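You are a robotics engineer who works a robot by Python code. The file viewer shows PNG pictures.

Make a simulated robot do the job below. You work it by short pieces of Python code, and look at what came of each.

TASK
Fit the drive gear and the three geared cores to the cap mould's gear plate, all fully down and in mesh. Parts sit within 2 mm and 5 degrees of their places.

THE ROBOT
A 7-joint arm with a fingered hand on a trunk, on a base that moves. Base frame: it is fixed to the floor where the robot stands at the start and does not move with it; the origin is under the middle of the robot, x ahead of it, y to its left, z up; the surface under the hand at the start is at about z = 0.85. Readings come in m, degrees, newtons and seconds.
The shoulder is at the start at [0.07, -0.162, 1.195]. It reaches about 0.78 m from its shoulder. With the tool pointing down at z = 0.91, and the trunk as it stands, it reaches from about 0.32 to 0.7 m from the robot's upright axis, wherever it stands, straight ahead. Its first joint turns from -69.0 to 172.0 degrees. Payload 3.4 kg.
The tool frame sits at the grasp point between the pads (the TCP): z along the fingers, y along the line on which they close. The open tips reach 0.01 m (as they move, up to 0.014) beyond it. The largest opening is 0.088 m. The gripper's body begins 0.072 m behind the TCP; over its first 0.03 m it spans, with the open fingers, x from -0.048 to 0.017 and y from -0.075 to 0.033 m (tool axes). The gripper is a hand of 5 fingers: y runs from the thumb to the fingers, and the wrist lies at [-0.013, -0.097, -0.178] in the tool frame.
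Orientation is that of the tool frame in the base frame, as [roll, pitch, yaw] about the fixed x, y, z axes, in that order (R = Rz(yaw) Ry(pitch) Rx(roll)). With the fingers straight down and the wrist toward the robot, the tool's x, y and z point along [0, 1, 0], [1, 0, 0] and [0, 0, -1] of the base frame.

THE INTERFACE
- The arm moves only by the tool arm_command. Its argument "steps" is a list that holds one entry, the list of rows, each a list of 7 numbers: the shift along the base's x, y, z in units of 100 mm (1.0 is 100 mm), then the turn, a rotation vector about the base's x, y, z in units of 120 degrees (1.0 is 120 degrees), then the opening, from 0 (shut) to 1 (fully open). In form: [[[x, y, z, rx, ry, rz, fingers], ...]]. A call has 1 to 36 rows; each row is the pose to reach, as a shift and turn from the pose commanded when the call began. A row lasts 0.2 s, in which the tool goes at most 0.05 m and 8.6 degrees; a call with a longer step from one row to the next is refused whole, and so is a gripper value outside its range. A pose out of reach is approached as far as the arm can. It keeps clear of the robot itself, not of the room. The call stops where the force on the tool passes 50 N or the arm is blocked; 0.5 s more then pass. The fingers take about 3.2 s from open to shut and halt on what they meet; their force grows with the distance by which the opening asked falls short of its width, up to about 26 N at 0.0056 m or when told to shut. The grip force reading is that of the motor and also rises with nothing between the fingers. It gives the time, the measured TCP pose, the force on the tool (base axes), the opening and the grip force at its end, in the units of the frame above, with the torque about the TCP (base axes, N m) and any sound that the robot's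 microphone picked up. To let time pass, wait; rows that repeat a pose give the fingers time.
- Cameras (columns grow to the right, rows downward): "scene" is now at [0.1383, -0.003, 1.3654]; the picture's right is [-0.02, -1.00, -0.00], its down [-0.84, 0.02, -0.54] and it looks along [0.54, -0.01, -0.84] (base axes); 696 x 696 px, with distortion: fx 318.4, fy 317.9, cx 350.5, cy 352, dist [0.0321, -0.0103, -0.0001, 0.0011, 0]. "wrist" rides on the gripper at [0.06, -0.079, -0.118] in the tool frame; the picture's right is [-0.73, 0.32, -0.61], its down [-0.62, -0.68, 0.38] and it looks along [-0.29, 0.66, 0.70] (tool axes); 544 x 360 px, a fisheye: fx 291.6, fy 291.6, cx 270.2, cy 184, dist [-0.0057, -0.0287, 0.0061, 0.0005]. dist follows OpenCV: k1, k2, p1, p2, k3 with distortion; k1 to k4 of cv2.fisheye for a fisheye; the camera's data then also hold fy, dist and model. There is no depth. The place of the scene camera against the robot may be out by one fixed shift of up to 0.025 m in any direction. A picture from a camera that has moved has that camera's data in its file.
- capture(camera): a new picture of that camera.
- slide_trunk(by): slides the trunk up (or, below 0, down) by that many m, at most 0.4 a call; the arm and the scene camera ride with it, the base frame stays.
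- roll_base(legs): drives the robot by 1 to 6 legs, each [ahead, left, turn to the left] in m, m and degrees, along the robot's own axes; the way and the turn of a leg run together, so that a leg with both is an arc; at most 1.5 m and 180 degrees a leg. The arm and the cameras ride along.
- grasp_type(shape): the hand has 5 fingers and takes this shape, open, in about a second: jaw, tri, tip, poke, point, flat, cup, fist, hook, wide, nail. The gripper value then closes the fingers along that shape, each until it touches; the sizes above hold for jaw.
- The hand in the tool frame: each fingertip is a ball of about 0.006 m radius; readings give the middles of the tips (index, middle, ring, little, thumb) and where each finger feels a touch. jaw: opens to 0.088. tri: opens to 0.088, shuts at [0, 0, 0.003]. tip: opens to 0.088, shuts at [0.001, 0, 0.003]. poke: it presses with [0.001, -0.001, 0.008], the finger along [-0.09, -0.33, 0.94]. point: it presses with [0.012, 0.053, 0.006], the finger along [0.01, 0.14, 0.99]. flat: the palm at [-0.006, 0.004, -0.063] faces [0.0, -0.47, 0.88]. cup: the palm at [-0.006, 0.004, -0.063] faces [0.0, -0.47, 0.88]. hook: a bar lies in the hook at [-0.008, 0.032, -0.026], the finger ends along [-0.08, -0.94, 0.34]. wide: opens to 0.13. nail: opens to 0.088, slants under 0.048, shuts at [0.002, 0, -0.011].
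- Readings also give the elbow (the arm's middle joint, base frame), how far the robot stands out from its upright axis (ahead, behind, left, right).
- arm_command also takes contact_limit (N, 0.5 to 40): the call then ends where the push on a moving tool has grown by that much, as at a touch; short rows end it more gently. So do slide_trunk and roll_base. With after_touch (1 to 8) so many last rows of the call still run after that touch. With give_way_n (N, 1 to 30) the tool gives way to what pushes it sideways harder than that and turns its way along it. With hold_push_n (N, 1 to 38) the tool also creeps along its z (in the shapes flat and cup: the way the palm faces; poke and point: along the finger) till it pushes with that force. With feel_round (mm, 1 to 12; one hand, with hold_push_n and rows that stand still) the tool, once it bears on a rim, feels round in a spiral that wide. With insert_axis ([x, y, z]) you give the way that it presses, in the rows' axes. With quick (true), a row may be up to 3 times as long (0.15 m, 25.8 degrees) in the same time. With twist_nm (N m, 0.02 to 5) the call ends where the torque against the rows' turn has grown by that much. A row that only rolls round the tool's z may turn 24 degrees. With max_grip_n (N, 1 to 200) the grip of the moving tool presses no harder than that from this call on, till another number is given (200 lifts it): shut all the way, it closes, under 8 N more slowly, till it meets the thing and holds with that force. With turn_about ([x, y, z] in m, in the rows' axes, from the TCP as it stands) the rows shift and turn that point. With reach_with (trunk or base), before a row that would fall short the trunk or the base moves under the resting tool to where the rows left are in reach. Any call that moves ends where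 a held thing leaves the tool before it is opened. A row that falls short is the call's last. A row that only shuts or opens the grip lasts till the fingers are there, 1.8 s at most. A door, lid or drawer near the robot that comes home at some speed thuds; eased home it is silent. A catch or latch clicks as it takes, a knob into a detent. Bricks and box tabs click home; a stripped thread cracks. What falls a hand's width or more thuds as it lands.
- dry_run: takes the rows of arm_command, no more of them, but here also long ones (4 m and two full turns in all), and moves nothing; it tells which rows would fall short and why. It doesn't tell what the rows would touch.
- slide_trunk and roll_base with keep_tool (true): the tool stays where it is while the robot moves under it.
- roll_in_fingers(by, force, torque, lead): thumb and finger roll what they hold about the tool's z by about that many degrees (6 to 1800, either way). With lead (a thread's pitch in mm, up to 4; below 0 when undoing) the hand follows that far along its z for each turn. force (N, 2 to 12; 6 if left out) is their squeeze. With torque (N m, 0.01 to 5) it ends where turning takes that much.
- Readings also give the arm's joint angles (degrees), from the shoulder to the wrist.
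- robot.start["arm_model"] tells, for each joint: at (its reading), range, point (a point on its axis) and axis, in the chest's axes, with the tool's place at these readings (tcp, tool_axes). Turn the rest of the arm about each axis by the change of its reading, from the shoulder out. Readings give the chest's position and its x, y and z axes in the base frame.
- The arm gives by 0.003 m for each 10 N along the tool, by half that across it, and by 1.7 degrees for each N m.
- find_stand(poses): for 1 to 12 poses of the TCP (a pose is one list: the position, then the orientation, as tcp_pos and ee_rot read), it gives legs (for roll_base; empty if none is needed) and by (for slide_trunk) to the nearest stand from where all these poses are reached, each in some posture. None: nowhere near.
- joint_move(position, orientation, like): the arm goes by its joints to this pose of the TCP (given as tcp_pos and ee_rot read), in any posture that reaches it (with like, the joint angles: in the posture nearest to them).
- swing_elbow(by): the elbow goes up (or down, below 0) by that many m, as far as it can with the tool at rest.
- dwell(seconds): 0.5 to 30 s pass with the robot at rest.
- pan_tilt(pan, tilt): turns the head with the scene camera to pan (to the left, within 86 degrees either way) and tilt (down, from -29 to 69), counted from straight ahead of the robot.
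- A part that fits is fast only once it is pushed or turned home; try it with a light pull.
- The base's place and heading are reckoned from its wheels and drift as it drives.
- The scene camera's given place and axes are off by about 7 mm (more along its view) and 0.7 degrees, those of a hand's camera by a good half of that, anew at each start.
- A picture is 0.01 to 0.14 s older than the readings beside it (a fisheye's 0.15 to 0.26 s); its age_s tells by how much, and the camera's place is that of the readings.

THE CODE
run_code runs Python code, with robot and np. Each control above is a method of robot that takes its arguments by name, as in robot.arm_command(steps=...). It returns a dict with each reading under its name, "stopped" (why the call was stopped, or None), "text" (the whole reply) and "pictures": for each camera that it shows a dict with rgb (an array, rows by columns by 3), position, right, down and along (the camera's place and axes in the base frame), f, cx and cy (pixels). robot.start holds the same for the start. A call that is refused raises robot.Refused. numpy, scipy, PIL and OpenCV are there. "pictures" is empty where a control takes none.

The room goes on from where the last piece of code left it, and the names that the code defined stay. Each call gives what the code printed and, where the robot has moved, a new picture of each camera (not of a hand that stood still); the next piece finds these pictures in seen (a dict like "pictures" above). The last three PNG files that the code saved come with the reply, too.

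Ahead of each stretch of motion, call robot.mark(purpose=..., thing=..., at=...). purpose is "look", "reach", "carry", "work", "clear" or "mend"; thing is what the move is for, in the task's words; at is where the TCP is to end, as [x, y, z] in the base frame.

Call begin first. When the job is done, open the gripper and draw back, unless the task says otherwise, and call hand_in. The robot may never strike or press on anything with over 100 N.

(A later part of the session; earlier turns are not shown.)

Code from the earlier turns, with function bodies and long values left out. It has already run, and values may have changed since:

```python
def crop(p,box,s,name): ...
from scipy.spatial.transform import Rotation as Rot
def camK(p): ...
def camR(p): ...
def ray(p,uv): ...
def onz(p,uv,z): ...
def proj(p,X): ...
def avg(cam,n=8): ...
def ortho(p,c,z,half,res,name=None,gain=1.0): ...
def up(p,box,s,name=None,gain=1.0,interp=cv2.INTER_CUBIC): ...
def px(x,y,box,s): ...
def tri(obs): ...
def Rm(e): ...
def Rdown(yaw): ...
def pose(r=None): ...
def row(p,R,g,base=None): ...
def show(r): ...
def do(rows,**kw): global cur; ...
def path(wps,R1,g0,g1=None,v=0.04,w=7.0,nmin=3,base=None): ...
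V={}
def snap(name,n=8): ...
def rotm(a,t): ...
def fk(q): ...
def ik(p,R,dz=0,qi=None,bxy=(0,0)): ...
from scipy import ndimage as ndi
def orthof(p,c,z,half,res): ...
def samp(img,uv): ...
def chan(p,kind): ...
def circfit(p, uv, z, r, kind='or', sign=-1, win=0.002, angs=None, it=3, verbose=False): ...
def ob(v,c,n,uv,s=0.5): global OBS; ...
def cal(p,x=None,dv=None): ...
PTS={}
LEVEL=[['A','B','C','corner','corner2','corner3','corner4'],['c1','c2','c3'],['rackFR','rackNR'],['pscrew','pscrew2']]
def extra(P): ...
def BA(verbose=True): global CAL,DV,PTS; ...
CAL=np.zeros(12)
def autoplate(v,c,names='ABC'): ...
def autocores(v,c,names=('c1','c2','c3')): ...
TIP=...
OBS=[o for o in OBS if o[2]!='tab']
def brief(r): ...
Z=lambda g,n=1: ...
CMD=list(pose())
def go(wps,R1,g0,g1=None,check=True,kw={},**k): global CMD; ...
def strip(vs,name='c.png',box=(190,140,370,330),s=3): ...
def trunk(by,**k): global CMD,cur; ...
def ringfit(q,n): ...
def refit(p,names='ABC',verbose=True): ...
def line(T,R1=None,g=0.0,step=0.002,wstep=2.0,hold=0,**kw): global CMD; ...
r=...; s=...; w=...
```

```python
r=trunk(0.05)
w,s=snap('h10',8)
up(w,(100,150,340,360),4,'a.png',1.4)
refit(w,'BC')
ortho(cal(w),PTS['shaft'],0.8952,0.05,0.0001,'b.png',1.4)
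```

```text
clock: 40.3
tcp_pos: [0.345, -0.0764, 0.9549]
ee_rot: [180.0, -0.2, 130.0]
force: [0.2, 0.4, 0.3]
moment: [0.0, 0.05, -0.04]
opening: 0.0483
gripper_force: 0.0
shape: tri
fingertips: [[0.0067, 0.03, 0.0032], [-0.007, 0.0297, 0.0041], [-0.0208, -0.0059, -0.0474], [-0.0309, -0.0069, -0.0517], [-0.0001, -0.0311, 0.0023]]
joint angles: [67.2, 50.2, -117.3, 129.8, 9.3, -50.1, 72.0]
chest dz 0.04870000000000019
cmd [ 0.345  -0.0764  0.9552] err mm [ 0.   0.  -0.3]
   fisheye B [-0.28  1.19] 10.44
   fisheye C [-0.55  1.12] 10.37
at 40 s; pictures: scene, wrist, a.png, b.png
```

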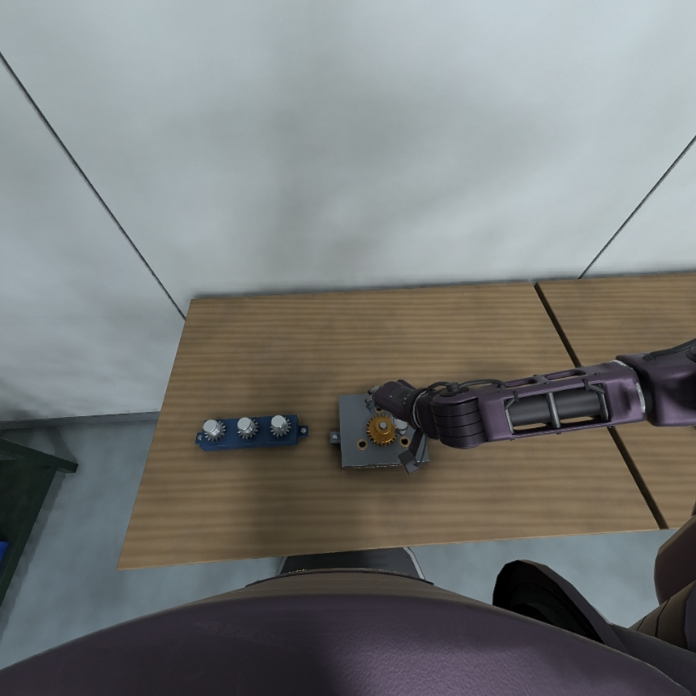

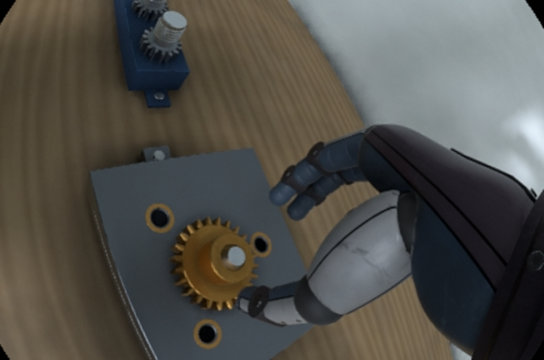

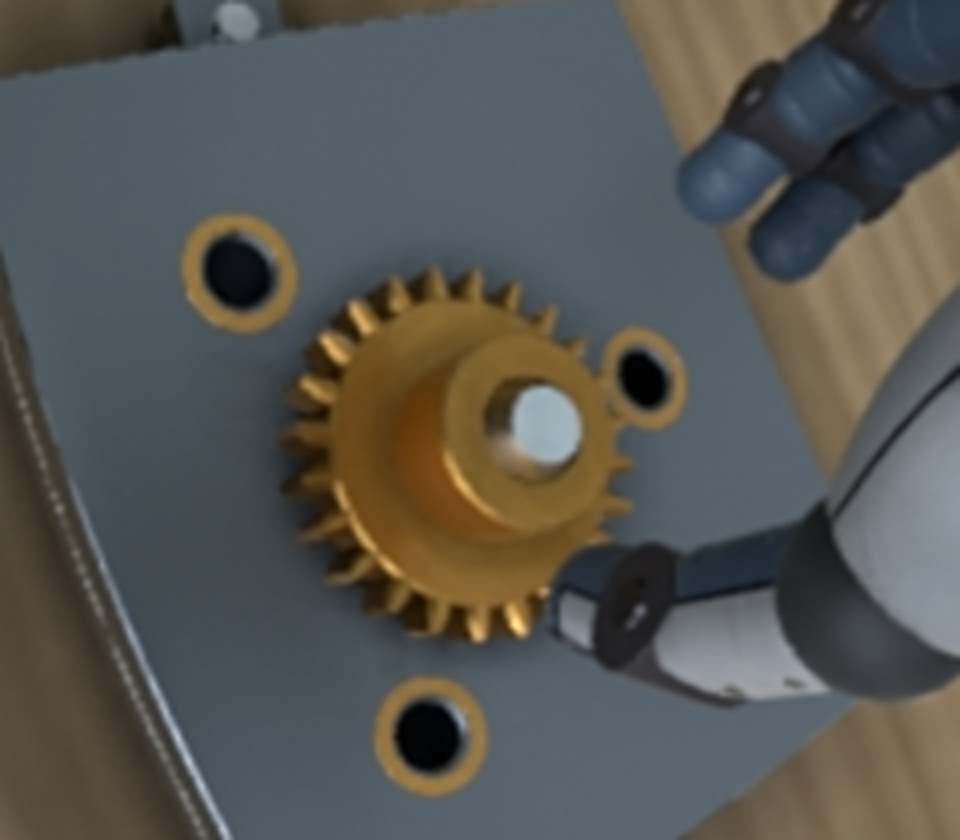

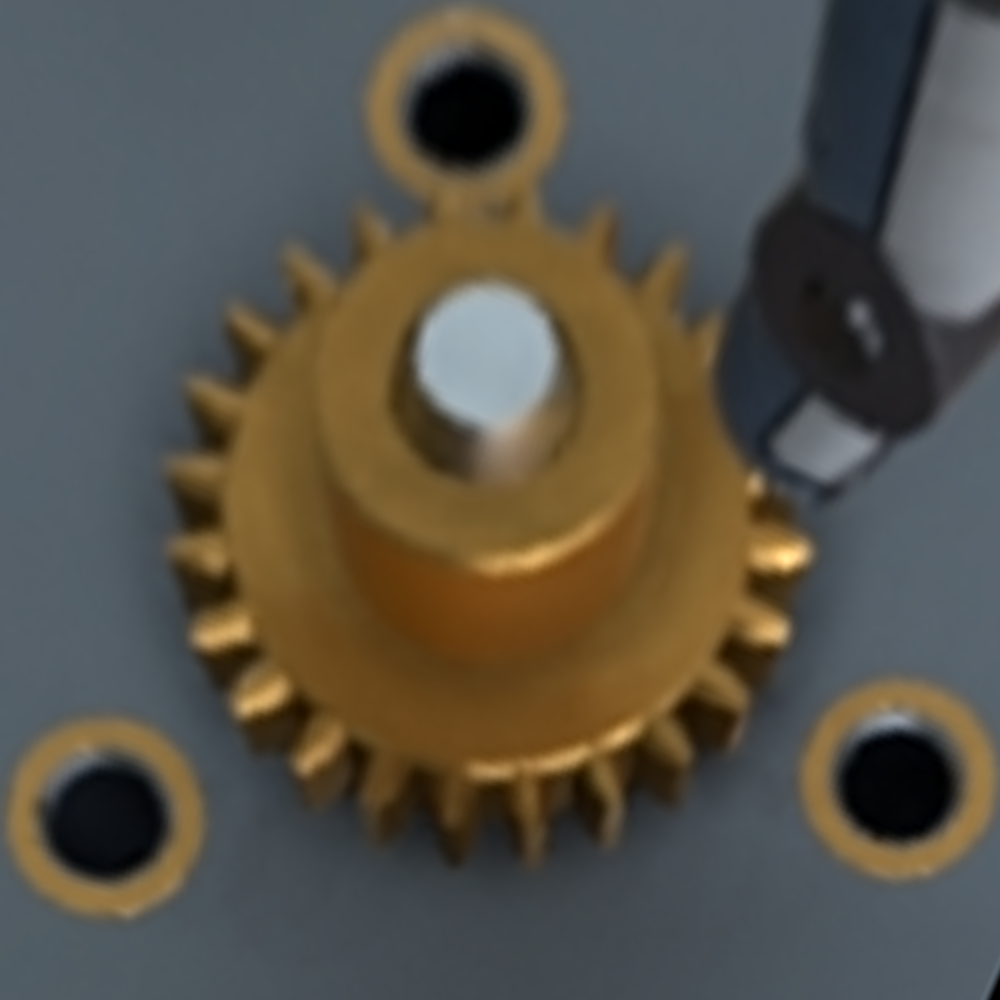

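```python
import time
STALE={('plate','w'),('g1','w'),('h5','w'),('g3','w')}
def BA(verbose=True):
    global CAL,PTS,DV
    names=sorted({o[2] for o in OBS}); vs=sorted({o[:2] for o in OBS}|{o[:2] for o in TIP})
    X0=[]
    for n in names:
        o=[o for o in OBS if o[2]==n][0]; X0.append(PTS.get(n,onz(cal(V[o[0]][o[1]]),o[3],0.885))*1000)
    nv=len(vs); sg=np.array([[2.5,2.5,2.5,.3,.3,.4] if v in STALE else ([.4,.4,.4,.07,.07,.07] if v[1]=='w' else [.2,.2,.2,.03,.03,.03]) for v in vs])
    OO={v:[o for o in OBS if o[:2]==v] for v in vs}
    TP=[pose(V[t[0]]['r'])[0]+pose(V[t[0]]['r'])[1].apply(V[t[0]]['r']['fingertips'][t[2]]) for t in TIP]
    def f(x,rep=False):
        P={n:x[12+6*nv+3*i:15+6*nv+3*i]/1000 for i,n in enumerate(names)}
        C={v:cal(V[v[0]][v[1]],x[:12],x[12+6*i:18+6*i]) for i,v in enumerate(vs)}
        e=list(x[:12]/np.array([12,12,12,.5,.5,.5,3,3,4,.35,.35,.35]))+list((x[12:12+6*nv].reshape(-1,6)/sg).ravel())
        for v in vs:
            oo=OO[v]
            if not oo: continue
            d=proj(C[v],[P[o[2]] for o in oo])-np.array([o[3] for o in oo]); e+=list((d/np.array([o[4] for o in oo])[:,None]).ravel())
            if rep: print(v,{o[2]:tuple(x_.round(1).tolist()) for o,x_ in zip(oo,d)})
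        C0={}
        for (v,c,i,uv,s),tp in zip(TIP,TP):
            if (v,c) not in C0: C0[(v,c)]=cal(V[v][c],x[:12])
            d=proj(C0[(v,c)],tp)[0]-uv; e+=list(d/s)
            if rep: print('tip',v,c,i,d.round(1))
        for L in LEVEL:
            L=[k for k in L if k in P]; e+=[(P[k][2]-P[L[0]][2])/2e-4 for k in L[1:]]
        e+=extra(P)+[(P[n][2]-0.885)/0.2 for n in names]
        return np.array(e)
    x=np.r_[CAL,np.zeros(6*nv),np.ravel(X0)]
    for it in range(3):
        f0=f(x); J=np.array([(f(x+1e-3*np.eye(len(x))[k])-f0)/1e-3 for k in range(len(x))]).T
        x=x-np.linalg.lstsq(J,f0,rcond=None)[0]
    CAL=x[:12]; sd=np.sqrt(np.diag(np.linalg.pinv(J.T@J)))
    PTS={n:x[12+6*nv+3*i:15+6*nv+3*i]/1000 for i,n in enumerate(names)}; DV={v:x[12+6*i:18+6*i] for i,v in enumerate(vs)}
    e=f(x,verbose)
    print('CAL',CAL.round(2),'\nsd',sd[:12].round(2),'cost',(e**2).sum()/2)
    for i,n in enumerate(names): print(n,PTS[n],sd[12+6*nv+3*i:15+6*nv+3*i].round(1))
for v,ns in (('h7','BC'),('h8','BC'),('h10','ABC')):
    q=cal(V[v]['w'])
    for n in ns: ob(v,'w',n,ringfit(q,n)[0],0.25)
for v in ('h8','h10'):
    q=cal(V[v]['w']); ob(v,'w','shaft',circfit(q,proj(q,PTS['shaft'])[0],PTS['shaft'][2],0.0062,'or',1,win=0.0015,verbose=True)[0],0.4)
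for v in ('h7','h10'):
    q=cal(V[v]['w']); ob(v,'w','c3',circfit(q,proj(q,PTS['c3'])[0],PTS['c3'][2],0.012,'g',win=0.002,verbose=True)[0],0.4)
bq=(60,120)
ob('h7','w','corner4',px(127,187,bq,4),0.6);ob('h7','w','corner',px(789,98,bq,4),0.6);ob('h7','w','corner2',px(1084,775,bq,4),0.8);ob('h7','w','pscrew',px(410,124,bq,4),0.6)
bq=(100,0)
ob('h7','w','rackNR',px(319,525,bq,8),0.6);ob('h7','w','rackFR',px(745,540,bq,8),0.6)
ob('h8','w','corner2',px(1003,748,(120,120),4),0.7)
t=time.time();BA();print(time.time()-t)
for v in DV:
    if v[1]=='w': print(v,DV[v].round(2))
```

```text
c [ 0.3465 -0.0742] r 6.29 rms 0.26
c [ 0.3467 -0.0736] r 6.34 rms 0.09
c [0.3579 0.1345] r 12.53 rms 0.65
c [0.3577 0.1354] r 12.4 rms 0.63
('g1', 's') {'A': (-0.1, -0.0), 'B': (0.0, 0.0), 'C': (0.0, -0.0)}
('g1', 'w') {'hub': (-0.0, -0.0)}
('g2', 's') {'A': (-0.1, 0.1), 'B': (0.0, 0.1), 'C': (-0.0, 0.0), 'c1': (-0.1, -0.0), 'c2': (-0.0, -0.1), 'c3': (0.4, -0.2)}
('g2', 'w') {'hub': (0.0, 0.0)}
('g3', 'w') {'hub': (0.0, 0.0)}
('g6b', 's') {'A': (-0.0, 0.0), 'B': (-0.0, -0.0), 'C': (0.0, -0.0)}
('h10', 'w') {'A': (-0.0, 0.1), 'B': (0.1, -0.0), 'C': (0.0, -0.1), 'shaft': (-0.1, 0.0), 'c3': (-0.1, 0.1)}
('h5', 's') {'A': (-0.0, 0.0), 'B': (-0.0, -0.0), 'C': (0.0, -0.0), 'c1': (0.1, -0.1), 'c2': (0.0, 0.1), 'c3': (-0.0, 0.0), 'held': (-0.0, 0.0)}
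('h5', 'w') {'A': (0.0, 0.0), 'B': (-0.0, -0.0), 'C': (0.0, -0.0), 'shaft': (-0.0, -0.0), 'held': (0.0, 0.0)}
('h7', 'w') {'B': (0.0, 0.0), 'C': (-0.1, -0.0), 'c3': (-0.0, -0.2), 'corner4': (-0.0, 0.1), 'corner': (0.2, -0.2), 'corner2': (0.0, 0.3), 'pscrew': (-0.1, 0.0), 'rackNR': (-0.1, 0.2), 'rackFR': (-0.1, -0.1)}
('h8', 'w') {'B': (-0.1, -0.0), 'C': (0.0, -0.0), 'shaft': (0.1, 0.1), 'corner2': (0.3, 0.3)}
('plate', 's') {'A': (-0.0, 0.0), 'B': (0.0, 0.0), 'C': (0.0, -0.0)}
('plate', 'w') {'A': (0.1, -0.1), 'B': (-0.1, -0.0), 'shaft': (0.1, 0.0), 'corner': (-0.2, 0.2), 'corner2': (-0.2, 0.1), 'pscrew2': (0.1, 0.4)}
('start', 's') {'corner': (-0.4, -0.5), 'pscrew': (-0.2, 0.1), 'rscrew': (-0.0, 0.0), 'rackFR': (-0.5, -0.1), 'rackNR': (-0.7, -0.1), 'A': (0.0, 0.0), 'B': (0.0, 0.0), 'C': (0.1, 0.0), 'shaft': (0.1, -0.0), 'corner2': (-0.2, -0.4), 'corner3': (0.0, 0.0), 'corner4': (-0.1, -0.1), 'pscrew2': (-0.1, -0.1), 'c1': (-0.0, 0.0), 'c2': (0.1, -0.0), 'c3': (0.1, 0.2), 'hub': (-0.3, 0.1)}
('start', 'w') {'corner': (0.4, 0.1), 'pscrew': (0.2, -0.1), 'rscrew': (0.0, -0.0), 'rackFR': (0.4, 0.1), 'rackNR': (0.3, 0.1), 'c2': (-0.2, -0.0), 'c3': (-0.4, -0.4)}
tip start w 0 [2.  1.9]
tip start w 1 [0.2 0.8]
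tip start w 2 [-0.1  1.6]
tip plate w 0 [-0.1 -0.8]
tip plate w 1 [-1.7 -0.9]
tip start s 4 [-0.1 -1.1]
tip plate s 4 [-0.5 -0.7]
tip g2 w 0 [-1.3 -1.3]
tip g2 w 1 [-1.   0.3]
tip g1 s 0 [-0.1  0.3]
tip g1 s 4 [ 0.9 -0.9]
CAL [ 5.91  3.44 -7.17 -0.1  -0.26 -0.44 -3.76 -1.45  3.7  -0.01  0.3   0.16] 
sd [1.25 1.08 1.43 0.12 0.13 0.11 0.53 0.57 1.19 0.15 0.15 0.13] cost 20.28453615631873
A [ 0.3951 -0.0721  0.8838] [0.9 0.4 1. ]
B [ 0.3192 -0.0337  0.8838] [0.9 0.5 1. ]
C [ 0.3238 -0.1186  0.8837] [0.8 0.5 1. ]
c1 [0.3476 0.2607 0.9216] [1.4 1.  0.9]
c2 [0.3512 0.1959 0.9216] [1.2 0.8 1. ]
c3 [0.3547 0.1309 0.9216] [1.1 0.6 0.9]
corner [0.4255 0.0143 0.8837] [1.1 0.6 1. ]
corner2 [ 0.4354 -0.1543  0.8838] [1.  0.6 1. ]
corner3 [ 0.2852 -0.1626  0.8838] [1.1 1.  1. ]
corner4 [0.277  0.0062 0.8838] [1.  0.7 1. ]
held [ 0.3968 -0.1129  0.9696] [1.6 0.5 1.9]
hub [ 0.6682 -0.4417  0.8841] [1.  1.7 2.4]
pscrew [0.3405 0.0225 0.8651] [1.1 0.7 1.4]
pscrew2 [ 0.3511 -0.1715  0.8651] [1.2 1.1 1.4]
rackFR [0.3841 0.1035 0.8811] [1.2 0.8 1.1]
rackNR [0.3286 0.0997 0.8811] [1.1 0.8 1.1]
rscrew [0.3569 0.0895 0.8594] [1.4 0.9 3.6]
shaft [ 0.346  -0.0748  0.9178] [0.9 0.4 1. ]
1.067126750946045
('g1', 'w') [ 0.38  0.58 -0.16  0.04 -0.02  0.03]
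('g2', 'w') [-0.01 -0.06  0.04 -0.01 -0.   -0.  ]
('g3', 'w') [-0.5  -1.38  1.11 -0.06  0.   -0.04]
('h10', 'w') [ 0.15 -0.14 -0.11 -0.02 -0.01 -0.01]
('h5', 'w') [-0.47  0.99  0.96  0.05  0.   -0.03]
('h7', 'w') [-0.19  0.09 -0.02  0.02  0.01  0.01]
('h8', 'w') [ 0.03  0.08  0.17  0.   -0.01  0.  ]
('plate', 'w') [ 1.47 -0.12 -0.87  0.12  0.07  0.05]
('start', 'w') [ 0.18 -0.03  0.14 -0.02 -0.04 -0.  ]
at 40 s; pictures: none, as the robot has not moved
```

```python
def Q(v,c='w'): return cal(V[v][c],None,DV.get((v,c)))
def phase(q,c,z,r0,r1,N,kind='g',arcs=((0,360),),spec=False):
    img=chan(q,kind); tot={}
    for n in ([N] if not spec else range(N-3,N+4)):
        acc=0;cnt=0
        for a0,a1 in arcs:
            A=np.radians(np.arange(a0,a1,0.5)); rr=np.linspace(r0,r1,7)
            X=np.stack([c[0]+np.cos(A)[:,None]*rr,c[1]+np.sin(A)[:,None]*rr,np.full((len(A),7),z)],-1)
            v=samp(img,proj(q,X.reshape(-1,3))).reshape(len(A),7).mean(1); v=v-ndi.uniform_filter1d(v,int(round(720/N)),mode='reflect')
            wn=np.hanning(len(A)) if a1-a0<360 else np.ones(len(A))
            acc+=(wn*v*np.exp(1j*n*A)).sum();cnt+=wn.sum()
        tot[n]=(round(float(np.degrees(np.angle(acc))/n%(360/n)),2),round(float(abs(acc)/cnt),1))
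    return tot if spec else tot[N]
print('drive',phase(Q('h10'),PTS['shaft'],0.8955,0.0275,0.030,24,spec=True))
for a in range(0,360,45): print(a,phase(Q('h10'),PTS['shaft'],0.8955,0.0275,0.030,24,arcs=((a-30,a+30),)),phase(Q('h10'),PTS['shaft'],0.8955,0.0275,0.030,24,'or',arcs=((a-30,a+30),)))
for n in ('c3','c2'): print(n,phase(Q('start'),PTS[n],0.8931,0.0165,0.0195,15,spec=True))
for n in ('c3','c2','c1'): print(n,phase(Q('g2','s'),PTS[n],0.8931,0.0165,0.0195,15,spec=True),phase(Q('start','s'),PTS[n],0.8931,0.0165,0.0195,15))
ortho(Q('start'),PTS['c3'],0.8931,0.03,0.000075,'a.png',1.4)
ortho(Q('h10'),PTS['c3'],0.8931,0.03,0.000075,'b.png',1.4)
ortho(Q('h10'),PTS['shaft'],0.8955,0.04,0.0001,'c.png',1.4)
for n in 'ABC': d=PTS[n]-PTS['shaft']; print(n,np.degrees(np.arctan2(d[1],d[0])),np.hypot(d[0],d[1]))
```

```text
drive {21: (13.22, 0.8), 22: (1.04, 4.4), 23: (6.25, 2.6), 24: (8.64, 6.9), 25: (1.15, 5.2), 26: (8.88, 1.9), 27: (7.5, 1.7)}
0 (6.05, 2.1) (8.16, 5.9)
45 (7.31, 5.3) (9.37, 11.9)
90 (9.4, 12.1) (9.95, 8.3)
135 (10.56, 18.6) (10.63, 11.4)
180 (8.92, 5.9) (8.75, 5.1)
225 (7.72, 12.1) (7.41, 6.7)
270 (5.96, 11.0) (6.04, 4.3)
315 (8.31, 3.1) (7.6, 9.6)
c3 {12: (8.62, 1.1), 13: (7.31, 4.0), 14: (1.78, 0.5), 15: (23.06, 12.2), 16: (11.34, 3.4), 17: (15.64, 2.3), 18: (3.53, 1.0)}
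c2 {12: (5.03, 0.8), 13: (25.01, 2.8), 14: (23.29, 3.1), 15: (15.8, 10.0), 16: (7.13, 5.3), 17: (12.53, 1.9), 18: (19.15, 1.2)}
c3 {12: (23.79, 0.4), 13: (7.38, 5.3), 14: (9.57, 3.8), 15: (23.16, 11.5), 16: (12.44, 5.8), 17: (14.93, 3.2), 18: (2.47, 3.6)} (22.37, 10.4)
c2 {12: (29.71, 1.0), 13: (26.89, 4.6), 14: (23.19, 2.2), 15: (16.56, 13.0), 16: (4.18, 4.7), 17: (6.98, 1.6), 18: (15.41, 1.4)} (16.55, 9.9)
c1 {12: (6.53, 2.6), 13: (16.54, 6.2), 14: (15.58, 6.1), 15: (9.72, 11.8), 16: (20.79, 4.8), 17: (3.12, 4.1), 18: (11.61, 3.6)} (9.0, 11.7)
A 3.182488513073367 0.049086004555918925
B 123.17062665015625 0.04902521467179349
C -116.8540441674117 0.04913398679944003
at 40 s; pictures: a.png, b.png, c.png
```

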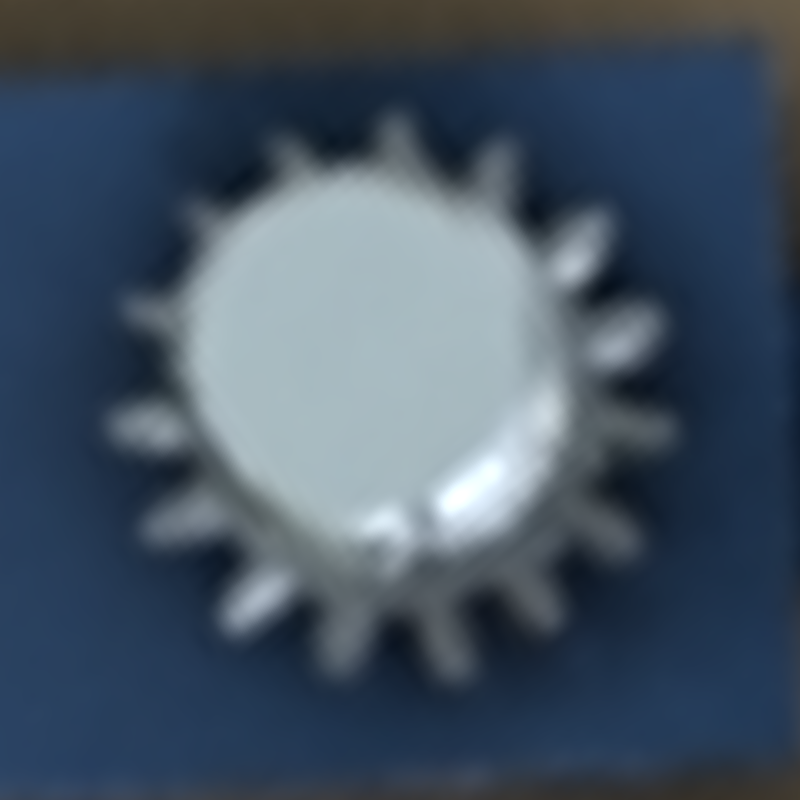

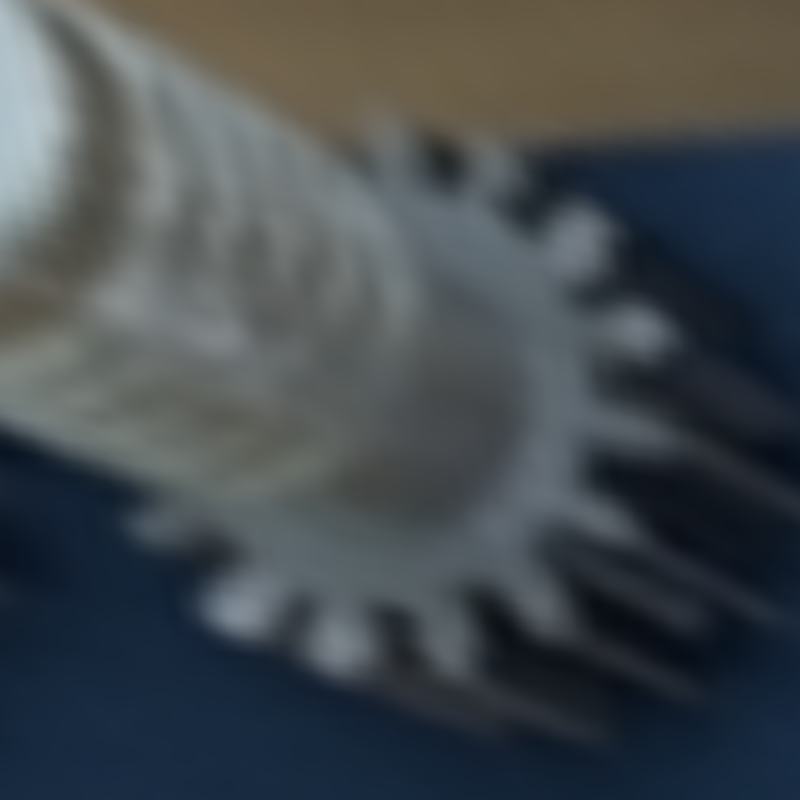

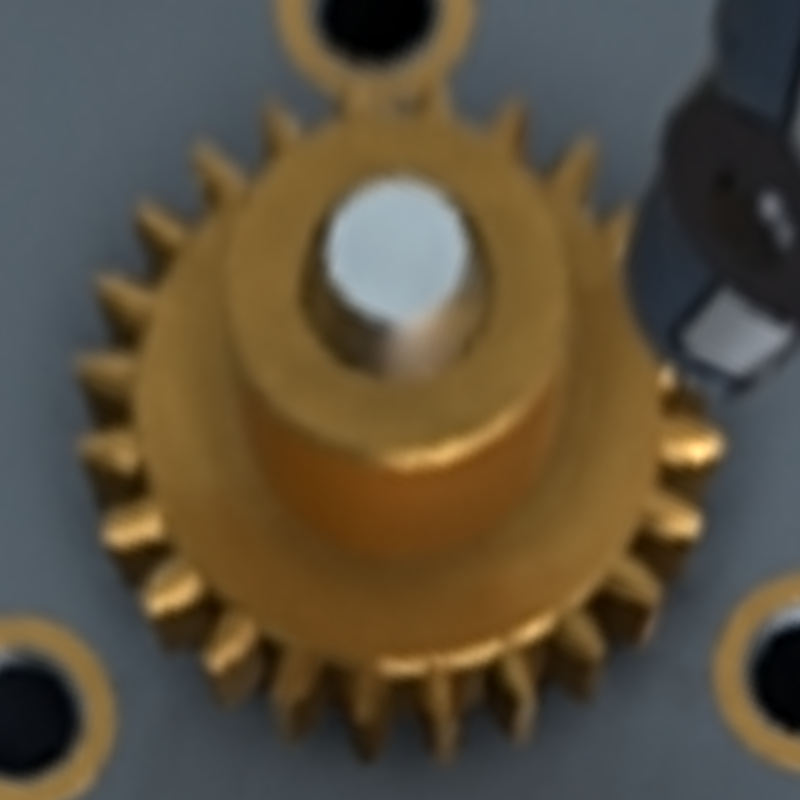

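```python
def go(wps,R1,g0,g1=None,check=True,kw={},hold=0,**k):
    global CMD
    rows=path(wps,R1,g0,g1,base=tuple(CMD),**k); rows+=[rows[-1]]*hold
    if check:
        d=robot.dry_run(steps=[rows])
        if 'every row' not in d['text']: print('DRY',d['text']); return None
    r=do(rows,**kw)
    CMD=list(pose()) if (r['stopped'] or 'commanded pose is now' in r['text']) else [np.array(wps[-1],float),R1]
    brief(r); print('cmd',CMD[0],'err mm',((pose()[0]-CMD[0])*1000).round(1)); return r
def coretop(p,c0,z):
    q=cal(p)
    uv,c,rad=circfit(q,proj(q,[c0[0],c0[1],z])[0],z,0.012,'or',1,win=0.003)
    uv,c,rad=circfit(q,uv,z,0.012,'or',1,win=0.0012,verbose=True)
    return uv,c,rad
c=PTS['c3']
robot.mark(purpose='reach',thing='first geared core',at=[c[0],c[1],0.914])
r=go([[c[0]-0.001,c[1]-0.04,0.958],[c[0],c[1],0.945]],Rdown(124.5),0.55,hold=2,v=0.04)
if r:
    w,s=snap('k1',6)
    print(coretop(w,c,c[2]))
    ortho(cal(w),c,c[2],0.03,0.000075,'a.png',1.2)
    ortho(cal(w),c,0.8925,0.03,0.000075,'b.png',1.4)
    up(w,(150,150,350,350),5,'c.png',1.3)
```

```text
clock: 42.5
tcp_pos: [0.355, 0.1309, 0.9452]
ee_rot: [-179.9, 0.1, 124.4]
force: [0.9, -0.3, -0.4]
mean force: [0.31, 0.19, -0.3]
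moment: [0.01, 0.0, 0.01]
opening: 0.0483
gripper_force: 0.1
shape: tri
fingertips: [[0.0067, 0.03, 0.0032], [-0.007, 0.0297, 0.0041], [-0.0208, -0.0059, -0.0474], [-0.0309, -0.0069, -0.0517], [-0.0001, -0.0311, 0.0023]]
joint angles: [59.9, 9.0, -107.8, 108.1, 17.1, -72.0, 81.7]
joints allow a turn about the tool's z of: [10.0, -70.0]
cmd [0.3547 0.1309 0.945 ] err mm [ 0.3 -0.   0.2]
c [0.3551 0.1302] r 12.3 rms 0.43
(array([249.9521, 253.5264]), array([0.3551, 0.1302, 0.9216]), np.float64(0.012295759407345744))
at 43 s; pictures: scene, wrist, a.png, b.png, c.png
```

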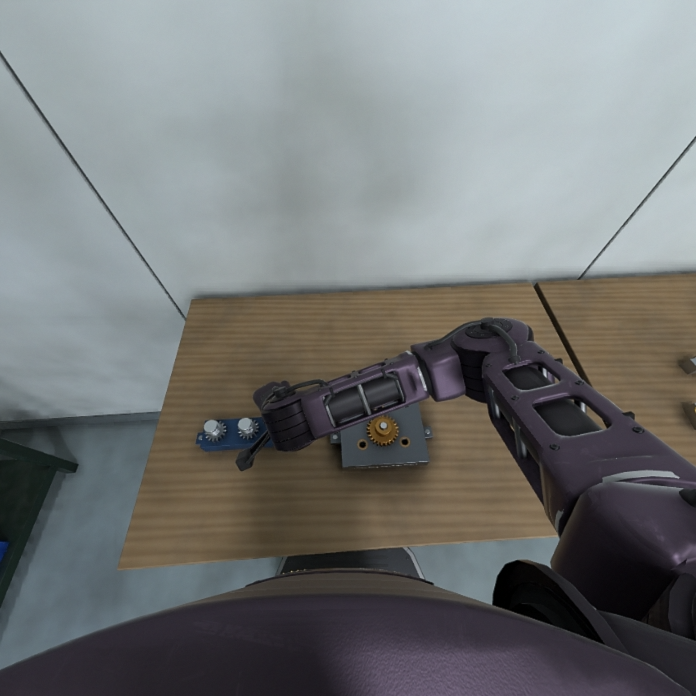

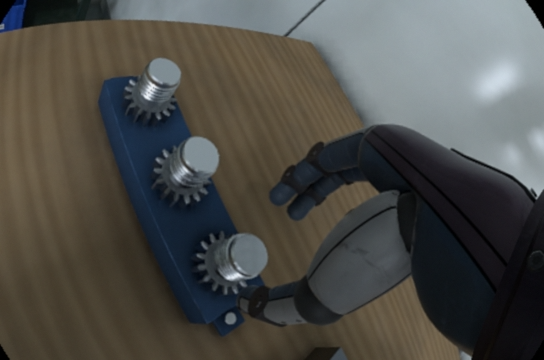

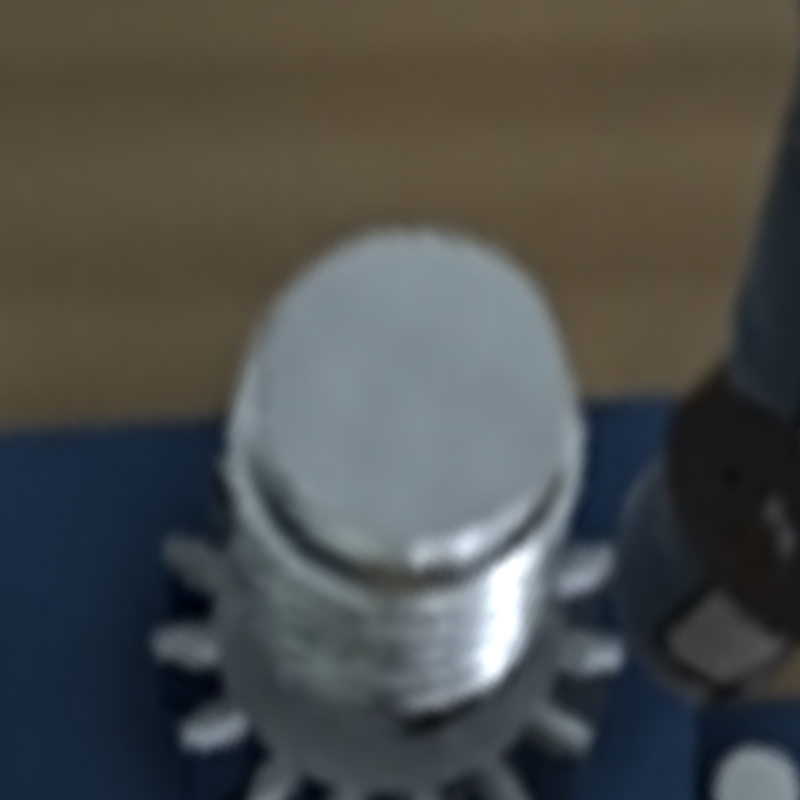

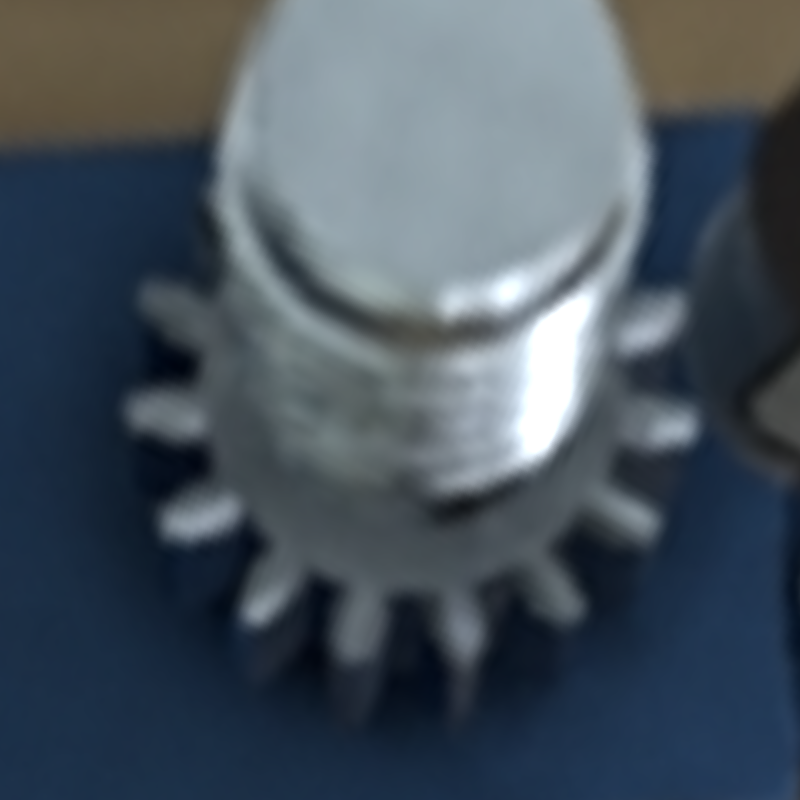

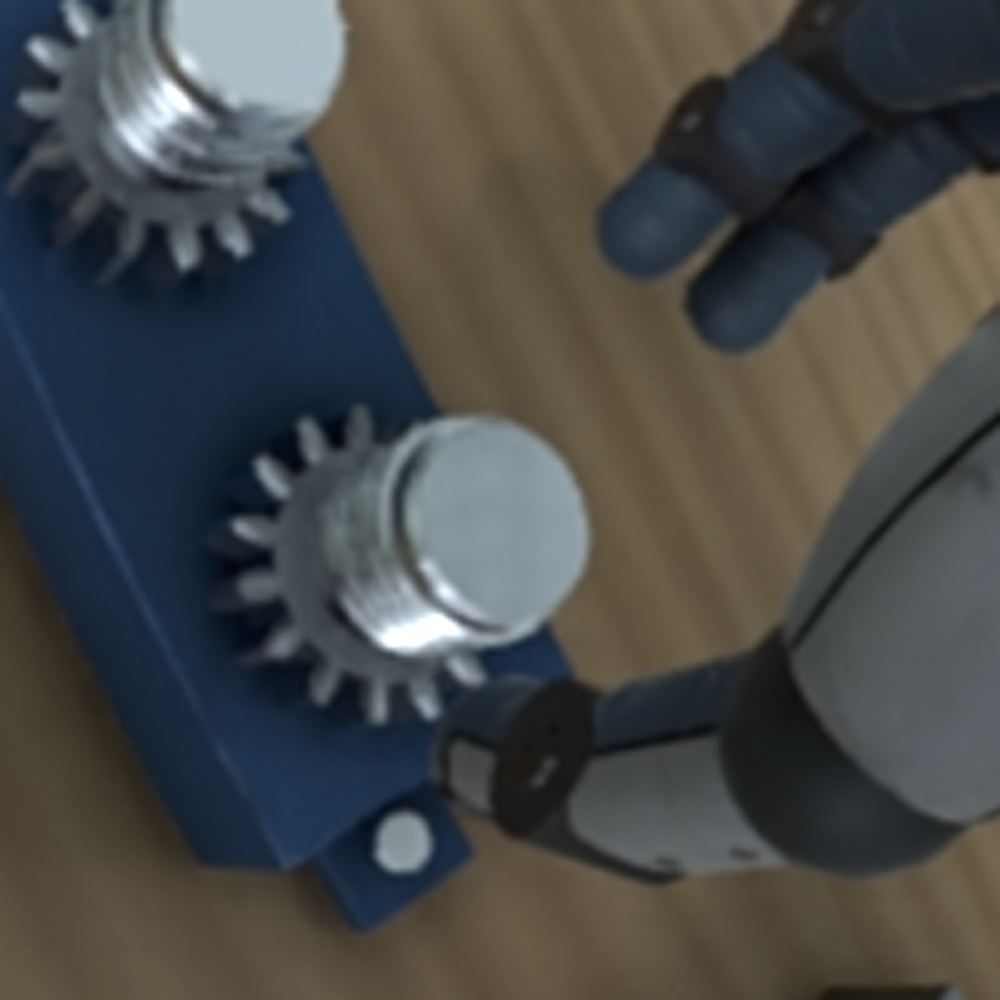

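```python
r=go([[0.3550,0.1302,0.9135]],Rdown(124.5),0.55,0.43,v=0.015)
r=do(Z(0.0,3),max_grip_n=11); brief(r)
w,s=snap('k2',6)
print(coretop(w,c,c[2]))
strip(('k1','k2'),s=4)
```

```text
clock: 43.6
tcp_pos: [0.3561, 0.13, 0.9122]
ee_rot: [-179.9, 0.1, 124.4]
force: [-0.4, -0.8, 0.1]
moment: [-0.04, 0.02, 0.02]
opening: 0.037
gripper_force: 0.2
shape: tri
fingertips: [[0.0067, 0.0233, 0.0031], [-0.0068, 0.0233, 0.0035], [-0.0208, -0.0059, -0.0474], [-0.0309, -0.0069, -0.0517], [-0.0004, -0.025, 0.0029]]
joint angles: [56.4, 8.8, -109.0, 102.8, 13.6, -67.7, 81.4]
joints allow a turn about the tool's z of: [20.0, -70.0]
cmd [0.355  0.1302 0.9135] err mm [ 1.1 -0.2 -1.3]
clock: 45.6
tcp_pos: [0.356, 0.13, 0.9122]
ee_rot: [-179.9, 0.1, 124.4]
force: [-0.3, -0.3, 0.1]
mean force: [-0.21, -0.03, -0.06]
moment: [-0.01, 0.03, -0.01]
opening: 0.0203
gripper_force: 9.2
shape: tri
fingertips: [[0.0066, 0.016, 0.0022], [-0.0063, 0.0152, 0.0029], [-0.0209, -0.0059, -0.0522], [-0.0301, -0.0067, -0.0569], [0.0004, -0.017, 0.0038]]
touch: [[0.0058, 0.0127, 0.0032], [-0.0053, 0.0117, 0.003], -, -, [-0.0001, -0.012, 0.0031]]
joint angles: [56.4, 8.8, -109.0, 102.8, 13.6, -67.7, 81.4]
joints allow a turn about the tool's z of: [20.0, -70.0]
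c [0.3546 0.1317] r 12.19 rms 0.54
(array([282.6452, 238.9616]), array([0.3546, 0.1317, 0.9216]), np.float64(0.012193203813798147))
at 46 s; pictures: scene, wrist, c.png
```

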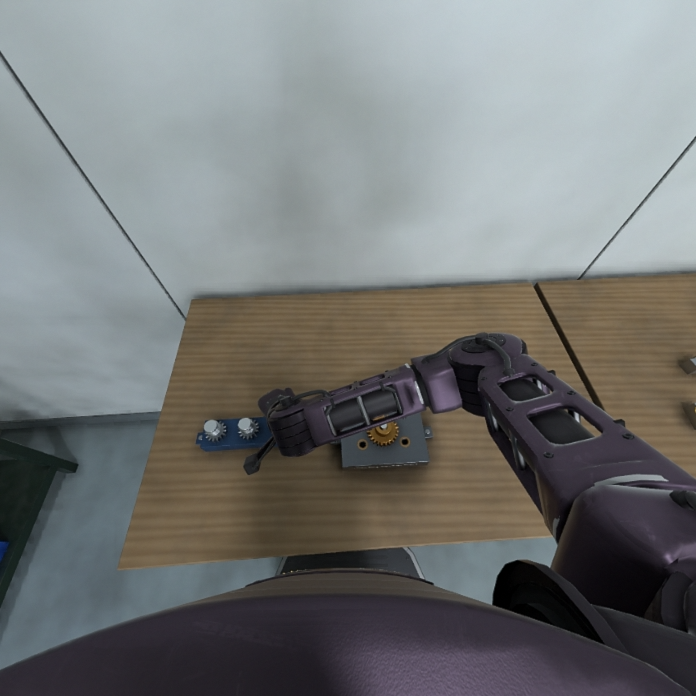

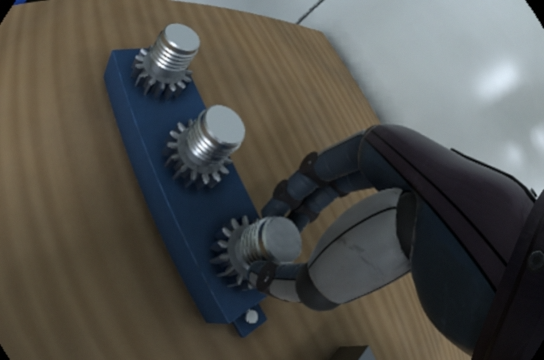

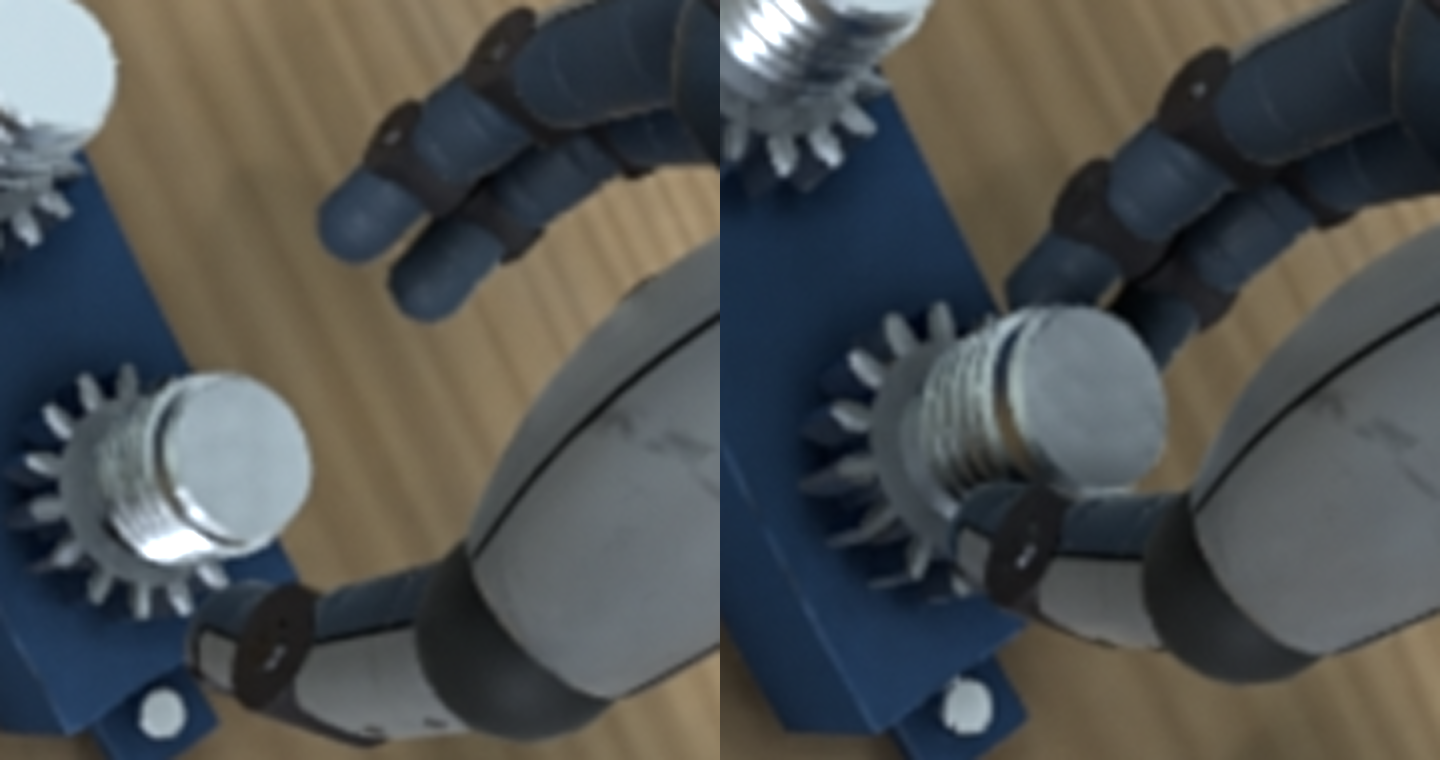

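```python
robot.mark(purpose='carry',thing='first geared core',at=[*PTS['C'][:2],0.915])
r=line(CMD[0]+[0,0,0.045],step=0.005,contact_limit=9)
w,s=snap('k3',6)
strip(('k2','k3'),s=4,box=(160,160,360,350))
```

```text
clock: 48.0
tcp_pos: [0.3552, 0.1318, 0.9588]
ee_rot: [-179.9, 0.1, 124.4]
force: [-0.1, -0.1, -2.1]
moment: [-0.01, 0.0, -0.01]
opening: 0.0202
gripper_force: 10.8
shape: tri
fingertips: [[0.0068, 0.0178, 0.0038], [-0.0077, 0.0164, 0.0034], [-0.0209, -0.0045, -0.0547], [-0.0312, -0.0038, -0.0591], [0.0003, -0.0159, 0.003]]
touch: [[0.0061, 0.0133, 0.0039], [-0.0066, 0.0119, 0.0024], -, -, [-0.0001, -0.0118, 0.0026]]
joint angles: [61.2, 9.4, -106.4, 110.6, 18.8, -73.9, 81.2]
joints allow a turn about the tool's z of: [10.0, -70.0]
cmd [0.355  0.1302 0.9585] err mm [0.2 1.6 0.3]
at 48 s; pictures: scene, wrist, c.png
```

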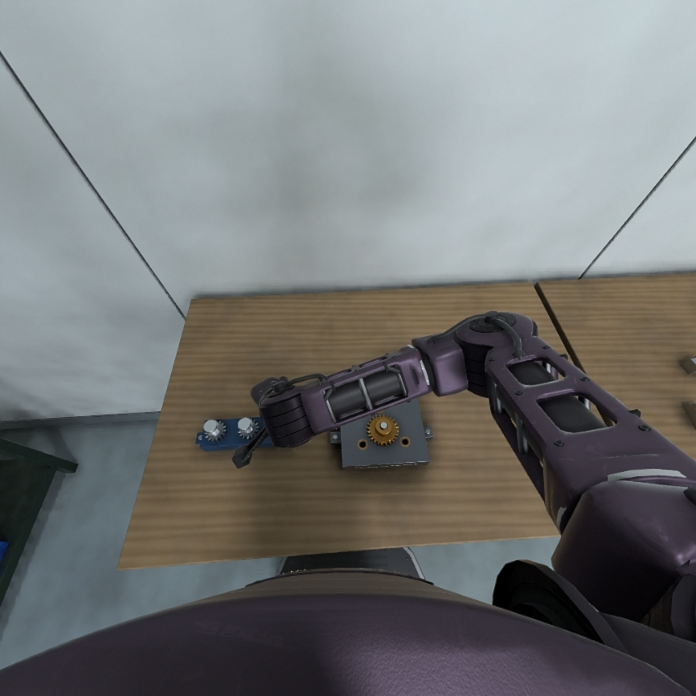

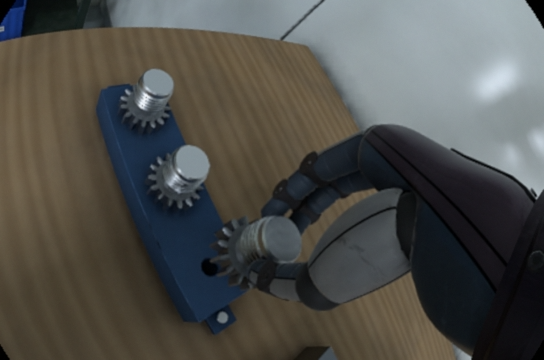

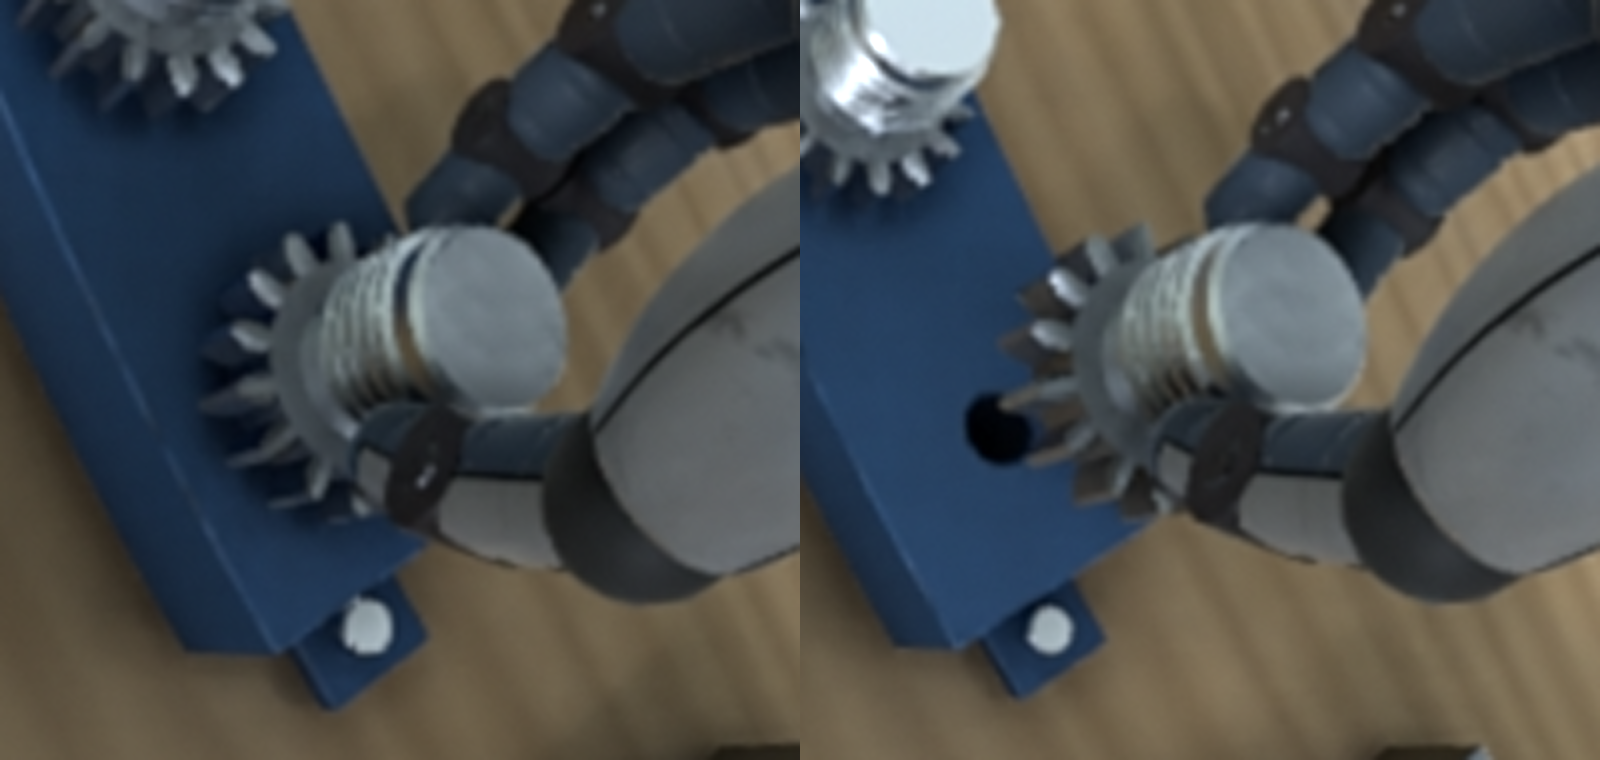

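```python
Cc=PTS['C']
r=go([[0.335,0.06,0.978],[0.308,-0.05,0.982],[Cc[0]-0.004,Cc[1]+0.004,0.975],[Cc[0],Cc[1],0.955]],Rdown(120),0.0,hold=2,v=0.028)
if r:
    w,s=snap('k4',8)
    refit(w,'BC')
    strip(('k3','k4'),s=4,box=(160,160,360,350))
    up(s,(350,400,440,480),11,'a.png',1.4)
```

```text
clock: 51.6
tcp_pos: [0.3229, -0.1182, 0.9543]
ee_rot: [-179.9, -0.1, 120.0]
force: [0.0, -0.5, -1.7]
mean force: [-0.19, -0.24, -2.12]
moment: [0.01, 0.0, 0.01]
opening: 0.02
gripper_force: 10.4
shape: tri
fingertips: [[0.0074, 0.0164, 0.0025], [-0.0077, 0.0164, 0.0034], [-0.0209, -0.0045, -0.0547], [-0.0312, -0.0038, -0.0591], [0.0003, -0.0159, 0.003]]
touch: [[0.0058, 0.013, 0.0035], [-0.0059, 0.0121, 0.0032], -, -, [-0.0014, -0.0126, 0.0017]]
joint angles: [62.5, 58.4, -117.2, 134.7, 1.6, -55.0, 79.3]
joints allow a turn about the tool's z of: [20.0, -50.0]
cmd [ 0.3238 -0.1186  0.955 ] err mm [-0.9  0.4 -0.7]
   fisheye B [0.35 0.2 ] 10.39
   fisheye C [0.3  0.53] 10.41
at 52 s; pictures: scene, wrist, c.png, a.png
```

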